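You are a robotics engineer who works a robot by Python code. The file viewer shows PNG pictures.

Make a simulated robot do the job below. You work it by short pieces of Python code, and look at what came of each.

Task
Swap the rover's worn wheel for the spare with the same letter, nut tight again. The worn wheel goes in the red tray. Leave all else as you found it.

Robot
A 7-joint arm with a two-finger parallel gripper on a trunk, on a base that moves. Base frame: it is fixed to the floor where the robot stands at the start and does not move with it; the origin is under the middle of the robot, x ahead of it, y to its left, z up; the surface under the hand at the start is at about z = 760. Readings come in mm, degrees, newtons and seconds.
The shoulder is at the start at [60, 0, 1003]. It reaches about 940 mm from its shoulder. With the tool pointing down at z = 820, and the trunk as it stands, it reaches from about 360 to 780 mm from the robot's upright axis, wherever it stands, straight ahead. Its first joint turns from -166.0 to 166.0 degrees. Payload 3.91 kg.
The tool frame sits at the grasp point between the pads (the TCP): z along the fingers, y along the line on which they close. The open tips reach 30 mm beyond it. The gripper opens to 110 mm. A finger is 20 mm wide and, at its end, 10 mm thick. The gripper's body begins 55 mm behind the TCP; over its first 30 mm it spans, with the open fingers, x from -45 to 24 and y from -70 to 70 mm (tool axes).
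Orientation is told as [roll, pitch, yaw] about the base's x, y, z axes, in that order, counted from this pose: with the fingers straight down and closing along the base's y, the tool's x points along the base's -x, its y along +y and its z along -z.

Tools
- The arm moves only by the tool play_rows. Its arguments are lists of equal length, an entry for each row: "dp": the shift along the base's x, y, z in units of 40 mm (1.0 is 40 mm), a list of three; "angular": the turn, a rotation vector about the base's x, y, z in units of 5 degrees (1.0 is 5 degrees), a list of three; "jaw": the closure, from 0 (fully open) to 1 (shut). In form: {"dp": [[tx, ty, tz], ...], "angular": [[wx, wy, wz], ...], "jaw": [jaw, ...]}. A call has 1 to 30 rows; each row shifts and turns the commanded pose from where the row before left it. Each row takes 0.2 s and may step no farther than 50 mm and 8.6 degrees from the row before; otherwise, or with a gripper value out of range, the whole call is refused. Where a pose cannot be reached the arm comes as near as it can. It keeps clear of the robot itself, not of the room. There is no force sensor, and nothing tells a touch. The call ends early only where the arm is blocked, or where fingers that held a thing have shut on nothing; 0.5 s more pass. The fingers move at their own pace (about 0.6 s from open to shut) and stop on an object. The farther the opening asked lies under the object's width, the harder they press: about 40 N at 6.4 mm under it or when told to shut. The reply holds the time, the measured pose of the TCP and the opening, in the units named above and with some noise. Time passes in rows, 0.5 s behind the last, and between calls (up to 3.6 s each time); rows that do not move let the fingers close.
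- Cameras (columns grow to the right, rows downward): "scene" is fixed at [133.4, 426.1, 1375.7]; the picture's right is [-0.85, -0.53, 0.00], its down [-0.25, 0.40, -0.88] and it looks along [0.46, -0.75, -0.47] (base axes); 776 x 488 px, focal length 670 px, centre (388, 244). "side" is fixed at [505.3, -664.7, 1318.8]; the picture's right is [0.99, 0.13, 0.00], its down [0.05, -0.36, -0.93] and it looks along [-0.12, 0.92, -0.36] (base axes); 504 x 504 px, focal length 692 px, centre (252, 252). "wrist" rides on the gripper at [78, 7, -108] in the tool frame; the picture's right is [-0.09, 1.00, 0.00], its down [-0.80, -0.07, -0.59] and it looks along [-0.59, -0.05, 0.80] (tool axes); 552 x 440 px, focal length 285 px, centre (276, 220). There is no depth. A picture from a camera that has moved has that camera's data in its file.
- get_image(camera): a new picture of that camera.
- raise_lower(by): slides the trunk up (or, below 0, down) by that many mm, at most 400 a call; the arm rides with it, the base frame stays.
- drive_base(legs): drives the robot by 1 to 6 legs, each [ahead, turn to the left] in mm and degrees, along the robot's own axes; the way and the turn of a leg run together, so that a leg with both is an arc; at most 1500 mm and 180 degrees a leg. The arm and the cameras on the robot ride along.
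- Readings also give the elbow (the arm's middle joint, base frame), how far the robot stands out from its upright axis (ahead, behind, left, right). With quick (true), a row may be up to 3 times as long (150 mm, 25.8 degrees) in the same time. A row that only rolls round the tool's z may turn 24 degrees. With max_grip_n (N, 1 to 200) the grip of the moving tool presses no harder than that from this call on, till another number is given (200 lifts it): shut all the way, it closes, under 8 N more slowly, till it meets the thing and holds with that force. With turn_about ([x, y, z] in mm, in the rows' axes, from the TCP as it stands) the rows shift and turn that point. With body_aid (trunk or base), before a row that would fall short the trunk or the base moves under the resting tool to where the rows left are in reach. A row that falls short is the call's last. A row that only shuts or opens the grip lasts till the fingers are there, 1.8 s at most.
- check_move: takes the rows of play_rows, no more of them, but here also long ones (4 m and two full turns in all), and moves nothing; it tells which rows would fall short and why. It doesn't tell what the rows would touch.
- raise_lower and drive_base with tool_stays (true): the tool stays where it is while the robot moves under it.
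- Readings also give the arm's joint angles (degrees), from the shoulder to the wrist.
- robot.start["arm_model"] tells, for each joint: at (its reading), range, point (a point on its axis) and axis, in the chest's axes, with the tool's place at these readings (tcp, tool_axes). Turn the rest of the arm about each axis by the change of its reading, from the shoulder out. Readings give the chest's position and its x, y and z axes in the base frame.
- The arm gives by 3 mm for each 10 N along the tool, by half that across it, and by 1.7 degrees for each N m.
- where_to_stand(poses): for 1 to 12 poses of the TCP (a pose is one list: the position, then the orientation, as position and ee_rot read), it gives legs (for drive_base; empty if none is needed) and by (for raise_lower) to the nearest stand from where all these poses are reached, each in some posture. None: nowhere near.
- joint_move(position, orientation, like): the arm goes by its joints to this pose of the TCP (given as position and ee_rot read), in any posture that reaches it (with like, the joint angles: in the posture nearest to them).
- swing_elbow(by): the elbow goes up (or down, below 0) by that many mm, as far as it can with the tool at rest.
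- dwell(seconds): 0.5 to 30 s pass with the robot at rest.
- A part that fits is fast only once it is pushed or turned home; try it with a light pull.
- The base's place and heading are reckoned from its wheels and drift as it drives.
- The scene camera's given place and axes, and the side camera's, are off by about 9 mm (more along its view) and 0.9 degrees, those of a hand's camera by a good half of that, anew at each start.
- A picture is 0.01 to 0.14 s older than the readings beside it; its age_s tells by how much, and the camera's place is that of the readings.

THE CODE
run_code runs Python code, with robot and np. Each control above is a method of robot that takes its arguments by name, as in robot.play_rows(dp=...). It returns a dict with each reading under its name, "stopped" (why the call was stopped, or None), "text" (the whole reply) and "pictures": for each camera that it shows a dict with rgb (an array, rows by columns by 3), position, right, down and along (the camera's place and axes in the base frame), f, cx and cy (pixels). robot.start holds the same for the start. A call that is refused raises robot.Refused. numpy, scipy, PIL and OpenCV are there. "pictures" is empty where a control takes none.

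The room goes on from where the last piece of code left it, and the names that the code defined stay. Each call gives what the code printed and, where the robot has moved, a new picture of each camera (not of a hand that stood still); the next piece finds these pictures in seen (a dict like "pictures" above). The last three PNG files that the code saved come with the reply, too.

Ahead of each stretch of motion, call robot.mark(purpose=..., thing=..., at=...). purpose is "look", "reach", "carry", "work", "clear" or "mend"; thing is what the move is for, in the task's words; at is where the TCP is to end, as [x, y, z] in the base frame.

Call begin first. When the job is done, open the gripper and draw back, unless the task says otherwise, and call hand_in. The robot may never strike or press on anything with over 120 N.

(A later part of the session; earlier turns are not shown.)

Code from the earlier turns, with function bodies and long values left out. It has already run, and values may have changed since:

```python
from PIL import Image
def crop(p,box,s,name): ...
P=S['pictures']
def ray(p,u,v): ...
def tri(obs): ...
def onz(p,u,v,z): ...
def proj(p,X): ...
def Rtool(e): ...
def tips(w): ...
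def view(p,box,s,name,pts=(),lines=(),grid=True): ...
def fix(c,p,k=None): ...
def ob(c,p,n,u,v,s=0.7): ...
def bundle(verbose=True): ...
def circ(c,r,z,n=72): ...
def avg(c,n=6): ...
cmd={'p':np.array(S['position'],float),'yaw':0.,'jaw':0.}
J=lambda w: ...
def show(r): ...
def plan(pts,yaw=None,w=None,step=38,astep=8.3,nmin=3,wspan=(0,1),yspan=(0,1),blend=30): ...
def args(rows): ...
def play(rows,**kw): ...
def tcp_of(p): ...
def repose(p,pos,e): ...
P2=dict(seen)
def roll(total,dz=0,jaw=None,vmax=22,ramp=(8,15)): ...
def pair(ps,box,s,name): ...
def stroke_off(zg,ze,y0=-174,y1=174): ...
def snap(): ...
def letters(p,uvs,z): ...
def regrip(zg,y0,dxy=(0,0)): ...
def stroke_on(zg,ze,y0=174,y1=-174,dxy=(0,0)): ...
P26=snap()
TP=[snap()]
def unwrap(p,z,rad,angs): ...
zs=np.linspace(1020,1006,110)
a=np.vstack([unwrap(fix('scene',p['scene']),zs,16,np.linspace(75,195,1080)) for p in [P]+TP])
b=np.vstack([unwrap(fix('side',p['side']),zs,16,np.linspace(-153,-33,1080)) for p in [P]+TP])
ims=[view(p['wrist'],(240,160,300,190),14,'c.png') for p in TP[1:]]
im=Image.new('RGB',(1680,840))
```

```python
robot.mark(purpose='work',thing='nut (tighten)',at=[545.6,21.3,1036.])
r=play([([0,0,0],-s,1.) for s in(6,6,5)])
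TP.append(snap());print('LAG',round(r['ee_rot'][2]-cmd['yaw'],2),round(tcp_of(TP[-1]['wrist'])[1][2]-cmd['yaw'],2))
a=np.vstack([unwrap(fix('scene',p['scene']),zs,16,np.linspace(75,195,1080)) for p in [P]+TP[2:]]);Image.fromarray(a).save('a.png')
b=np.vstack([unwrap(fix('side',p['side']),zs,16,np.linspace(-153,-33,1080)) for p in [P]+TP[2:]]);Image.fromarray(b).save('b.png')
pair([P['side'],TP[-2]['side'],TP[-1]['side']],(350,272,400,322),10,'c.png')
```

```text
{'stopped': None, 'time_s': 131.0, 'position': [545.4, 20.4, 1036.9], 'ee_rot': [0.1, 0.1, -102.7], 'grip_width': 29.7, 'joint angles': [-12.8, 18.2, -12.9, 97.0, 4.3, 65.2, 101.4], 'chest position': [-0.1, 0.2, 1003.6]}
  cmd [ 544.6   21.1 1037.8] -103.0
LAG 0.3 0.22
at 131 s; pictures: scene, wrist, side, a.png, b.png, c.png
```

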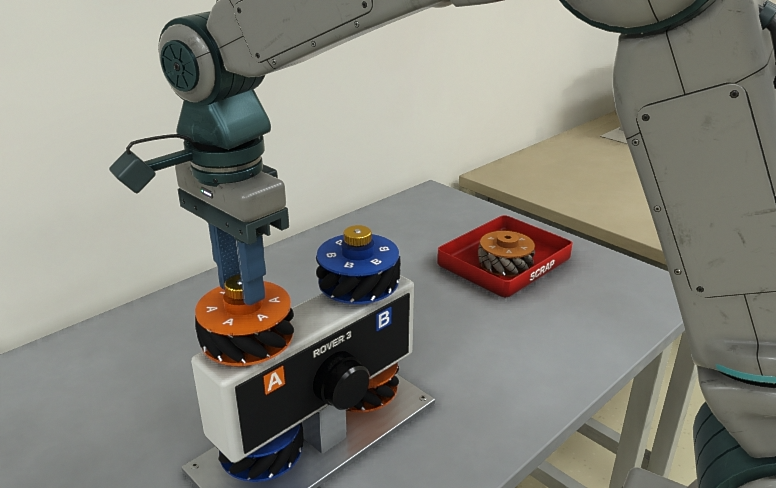

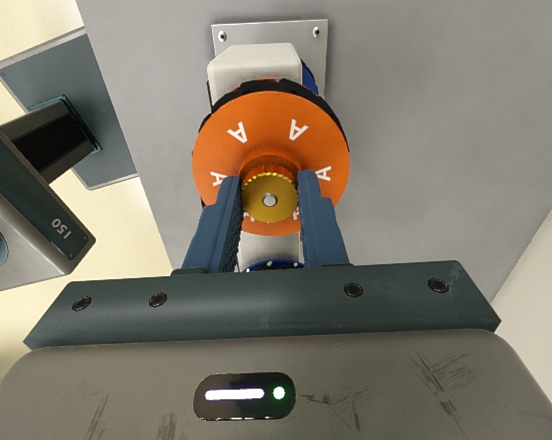

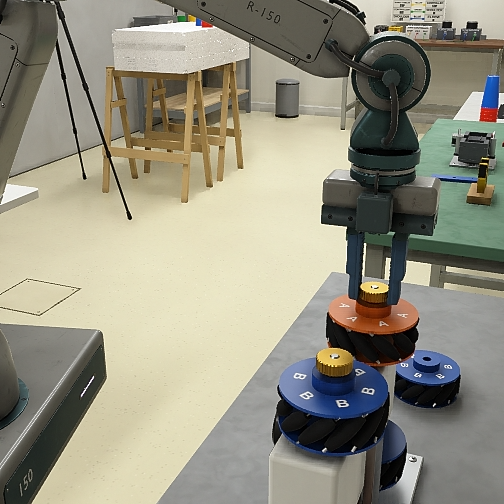

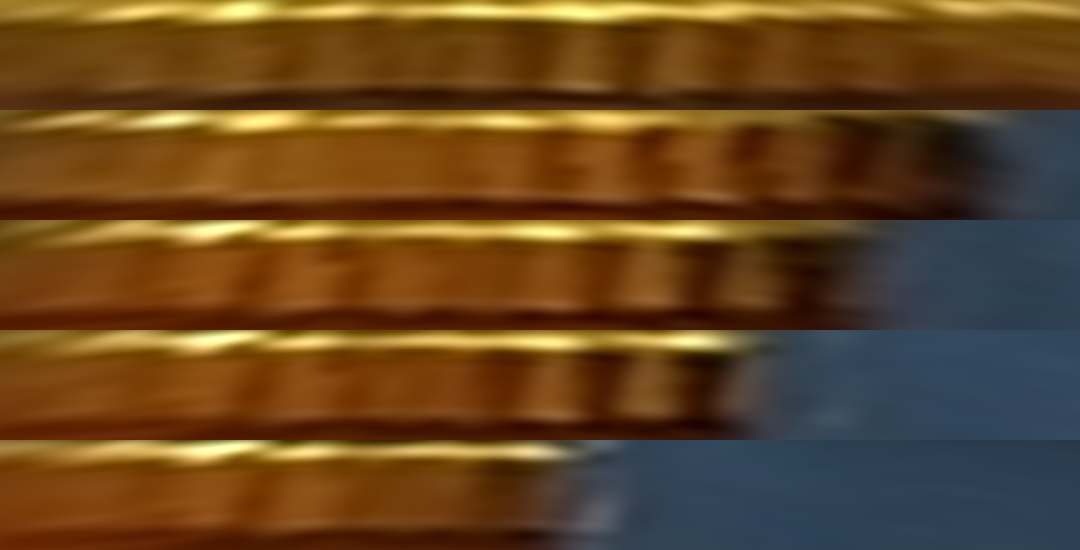

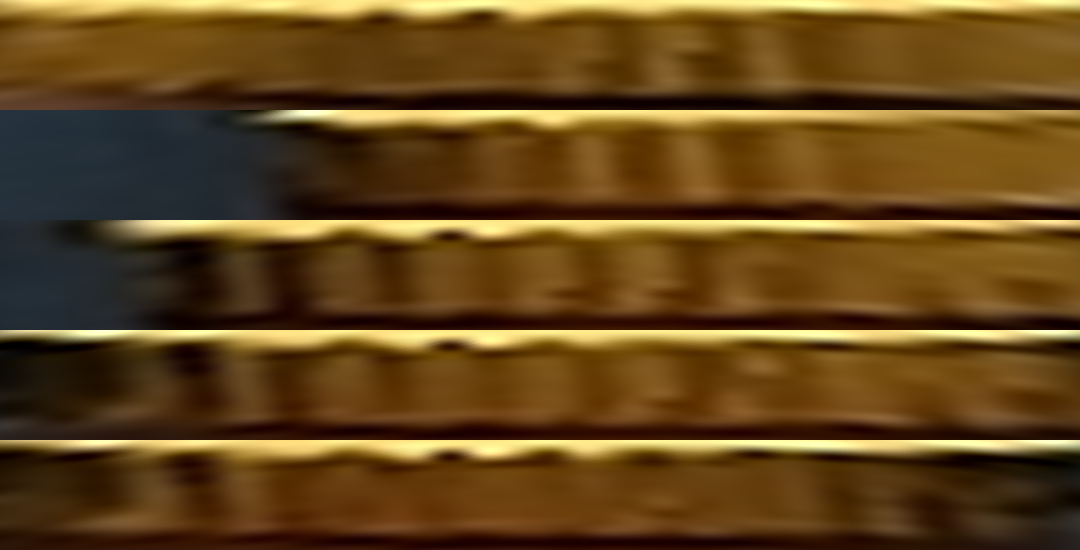

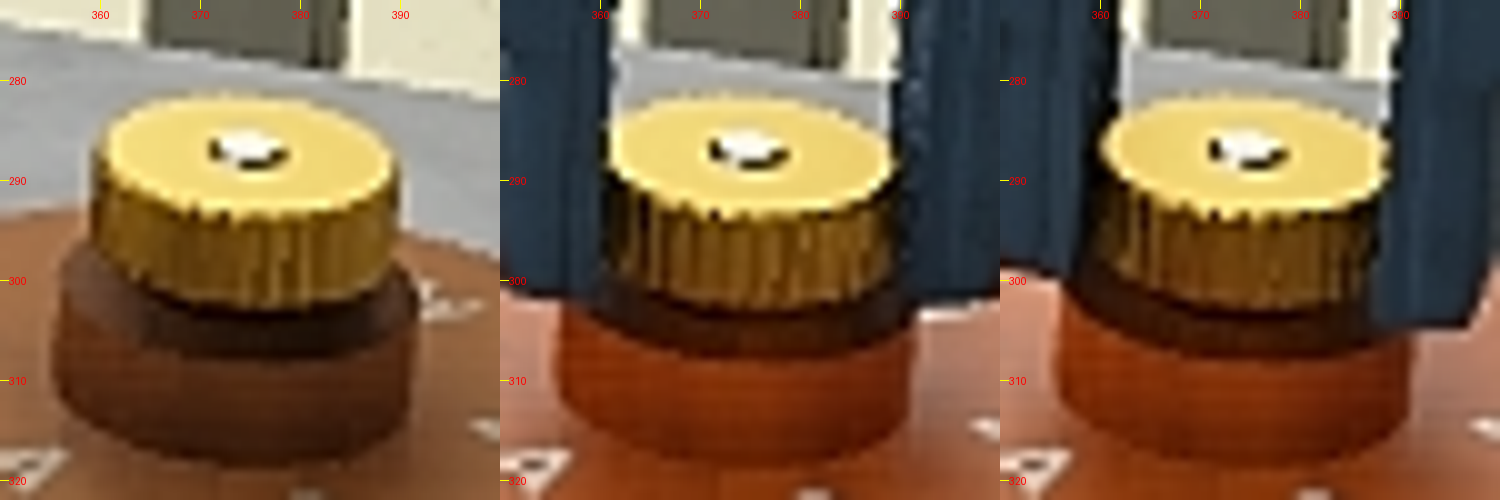

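```python
robot.mark(purpose='clear',thing='nut',at=[500.,21.,1160.])
r=play([([0,0,0],0,J(60))]);
r=play(plan([[cmd['p'][0],cmd['p'][1],1100],[500,21,1160]],w=110,step=30,wspan=(0,.7)))
PE=snap()
pair([P['scene'],PE['scene']],(170,190,590,488),2,'a.png')
pair([P['side'],PE['side']],(260,265,480,504),4,'b.png')
```

```text
{'stopped': None, 'time_s': 131.5, 'position': [545.4, 20.7, 1036.8], 'ee_rot': [0.2, 0.1, -103.2], 'grip_width': 59.8, 'joint angles': [-12.9, 18.2, -13.0, 97.0, 4.4, 65.2, 101.9], 'chest position': [-0.1, 0.3, 1003.6]}
  cmd [ 544.6   21.1 1037.8] -103.0
{'stopped': None, 'time_s': 133.4, 'position': [500.6, 22.0, 1157.2], 'ee_rot': [0.3, 0.0, -103.2], 'grip_width': 110.0, 'joint angles': [-14.3, 7.9, -13.1, 90.5, 1.7, 81.6, 104.3], 'chest position': [-0.0, 0.3, 1003.6]}
  cmd [ 500.   21. 1160.] -103.0
at 133 s; pictures: scene, wrist, side, a.png, b.png
```

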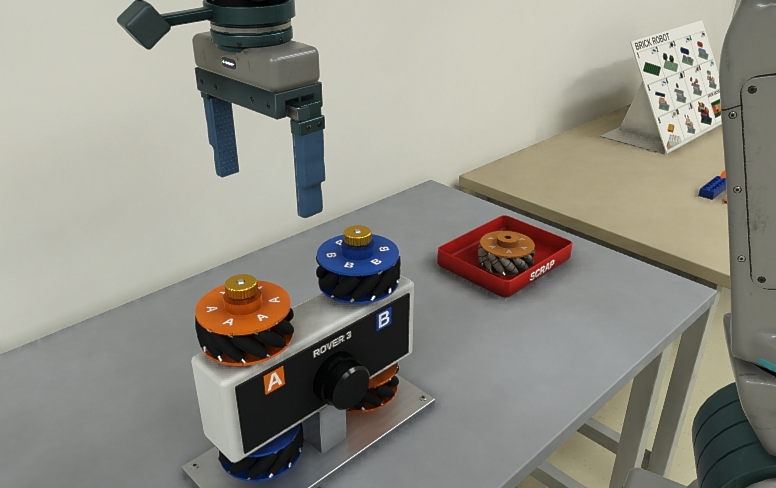

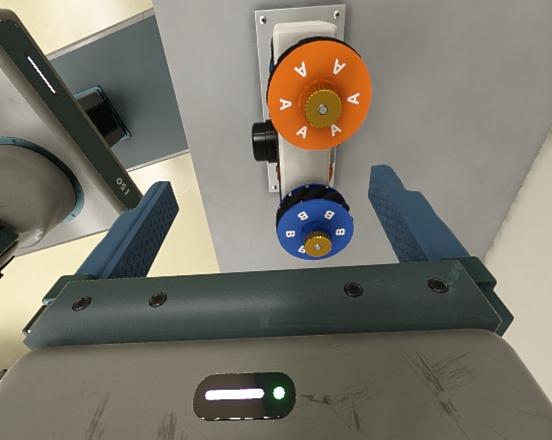

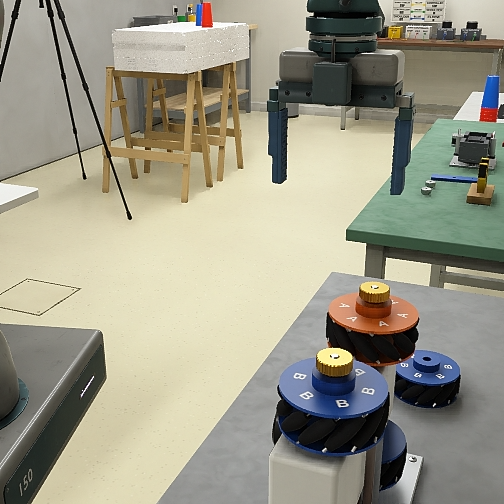

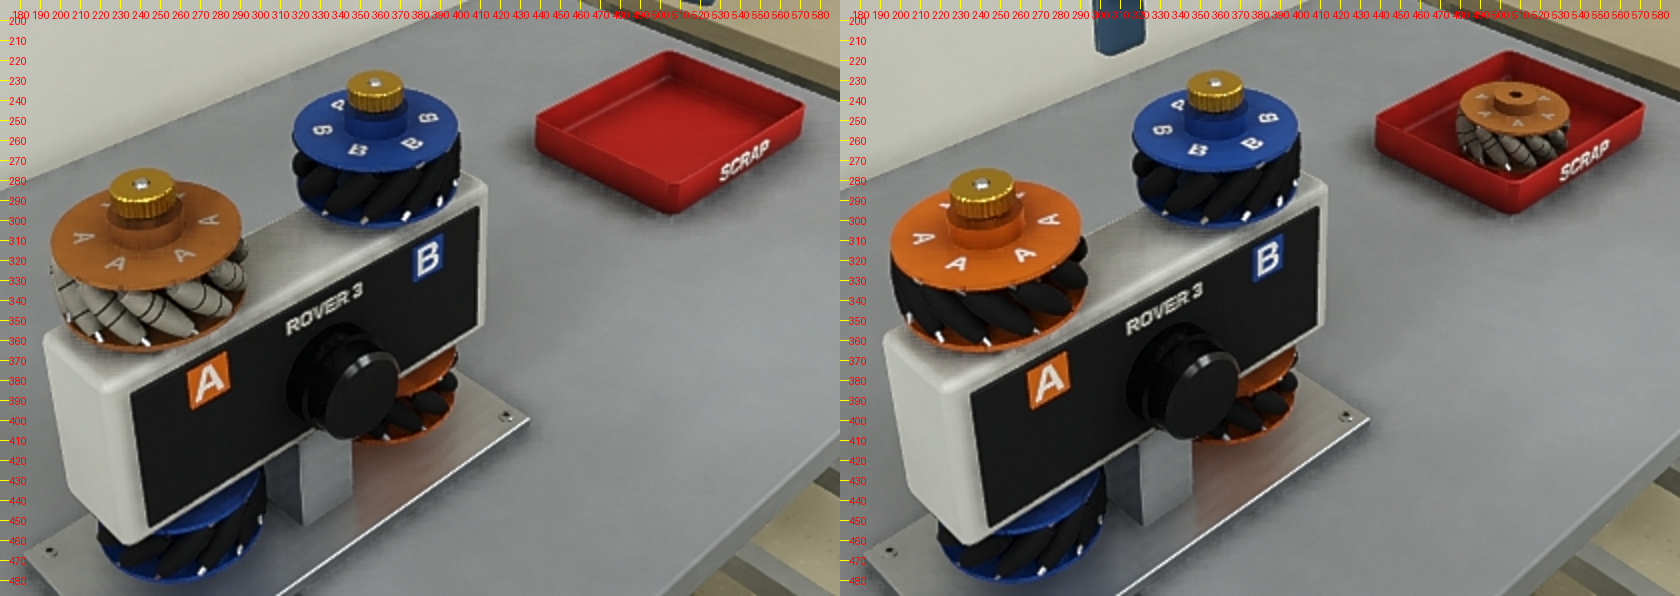

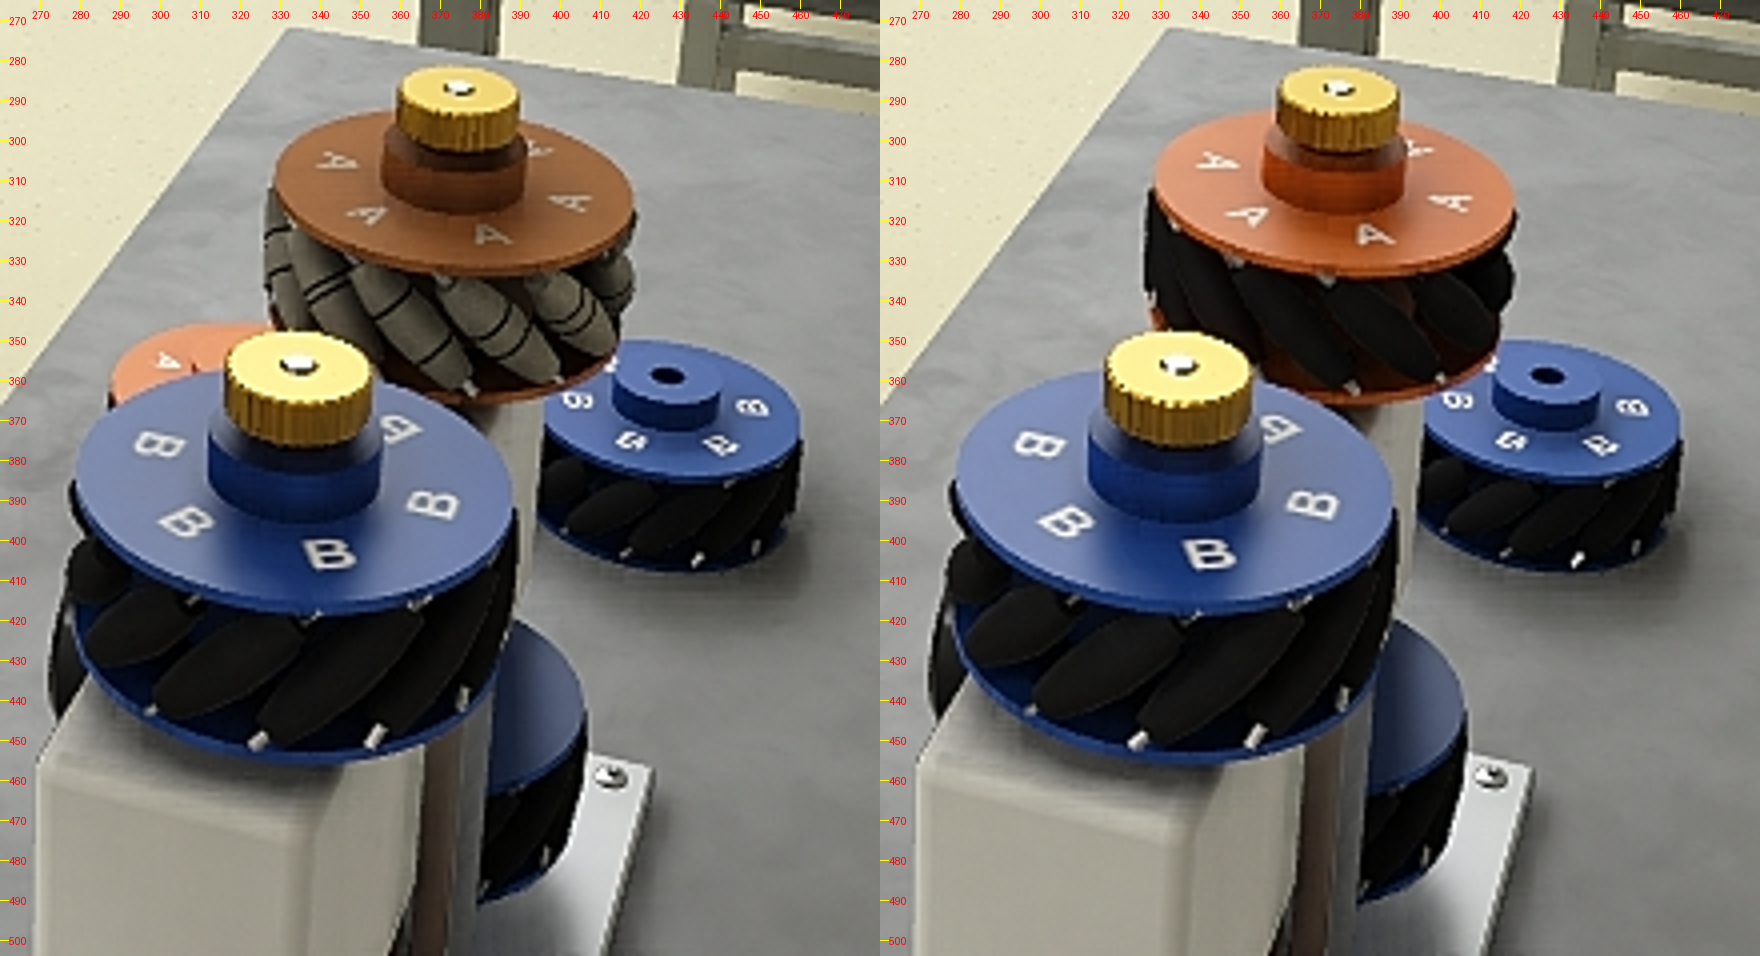

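Request:
hand_in()

```text
Handed in.
```

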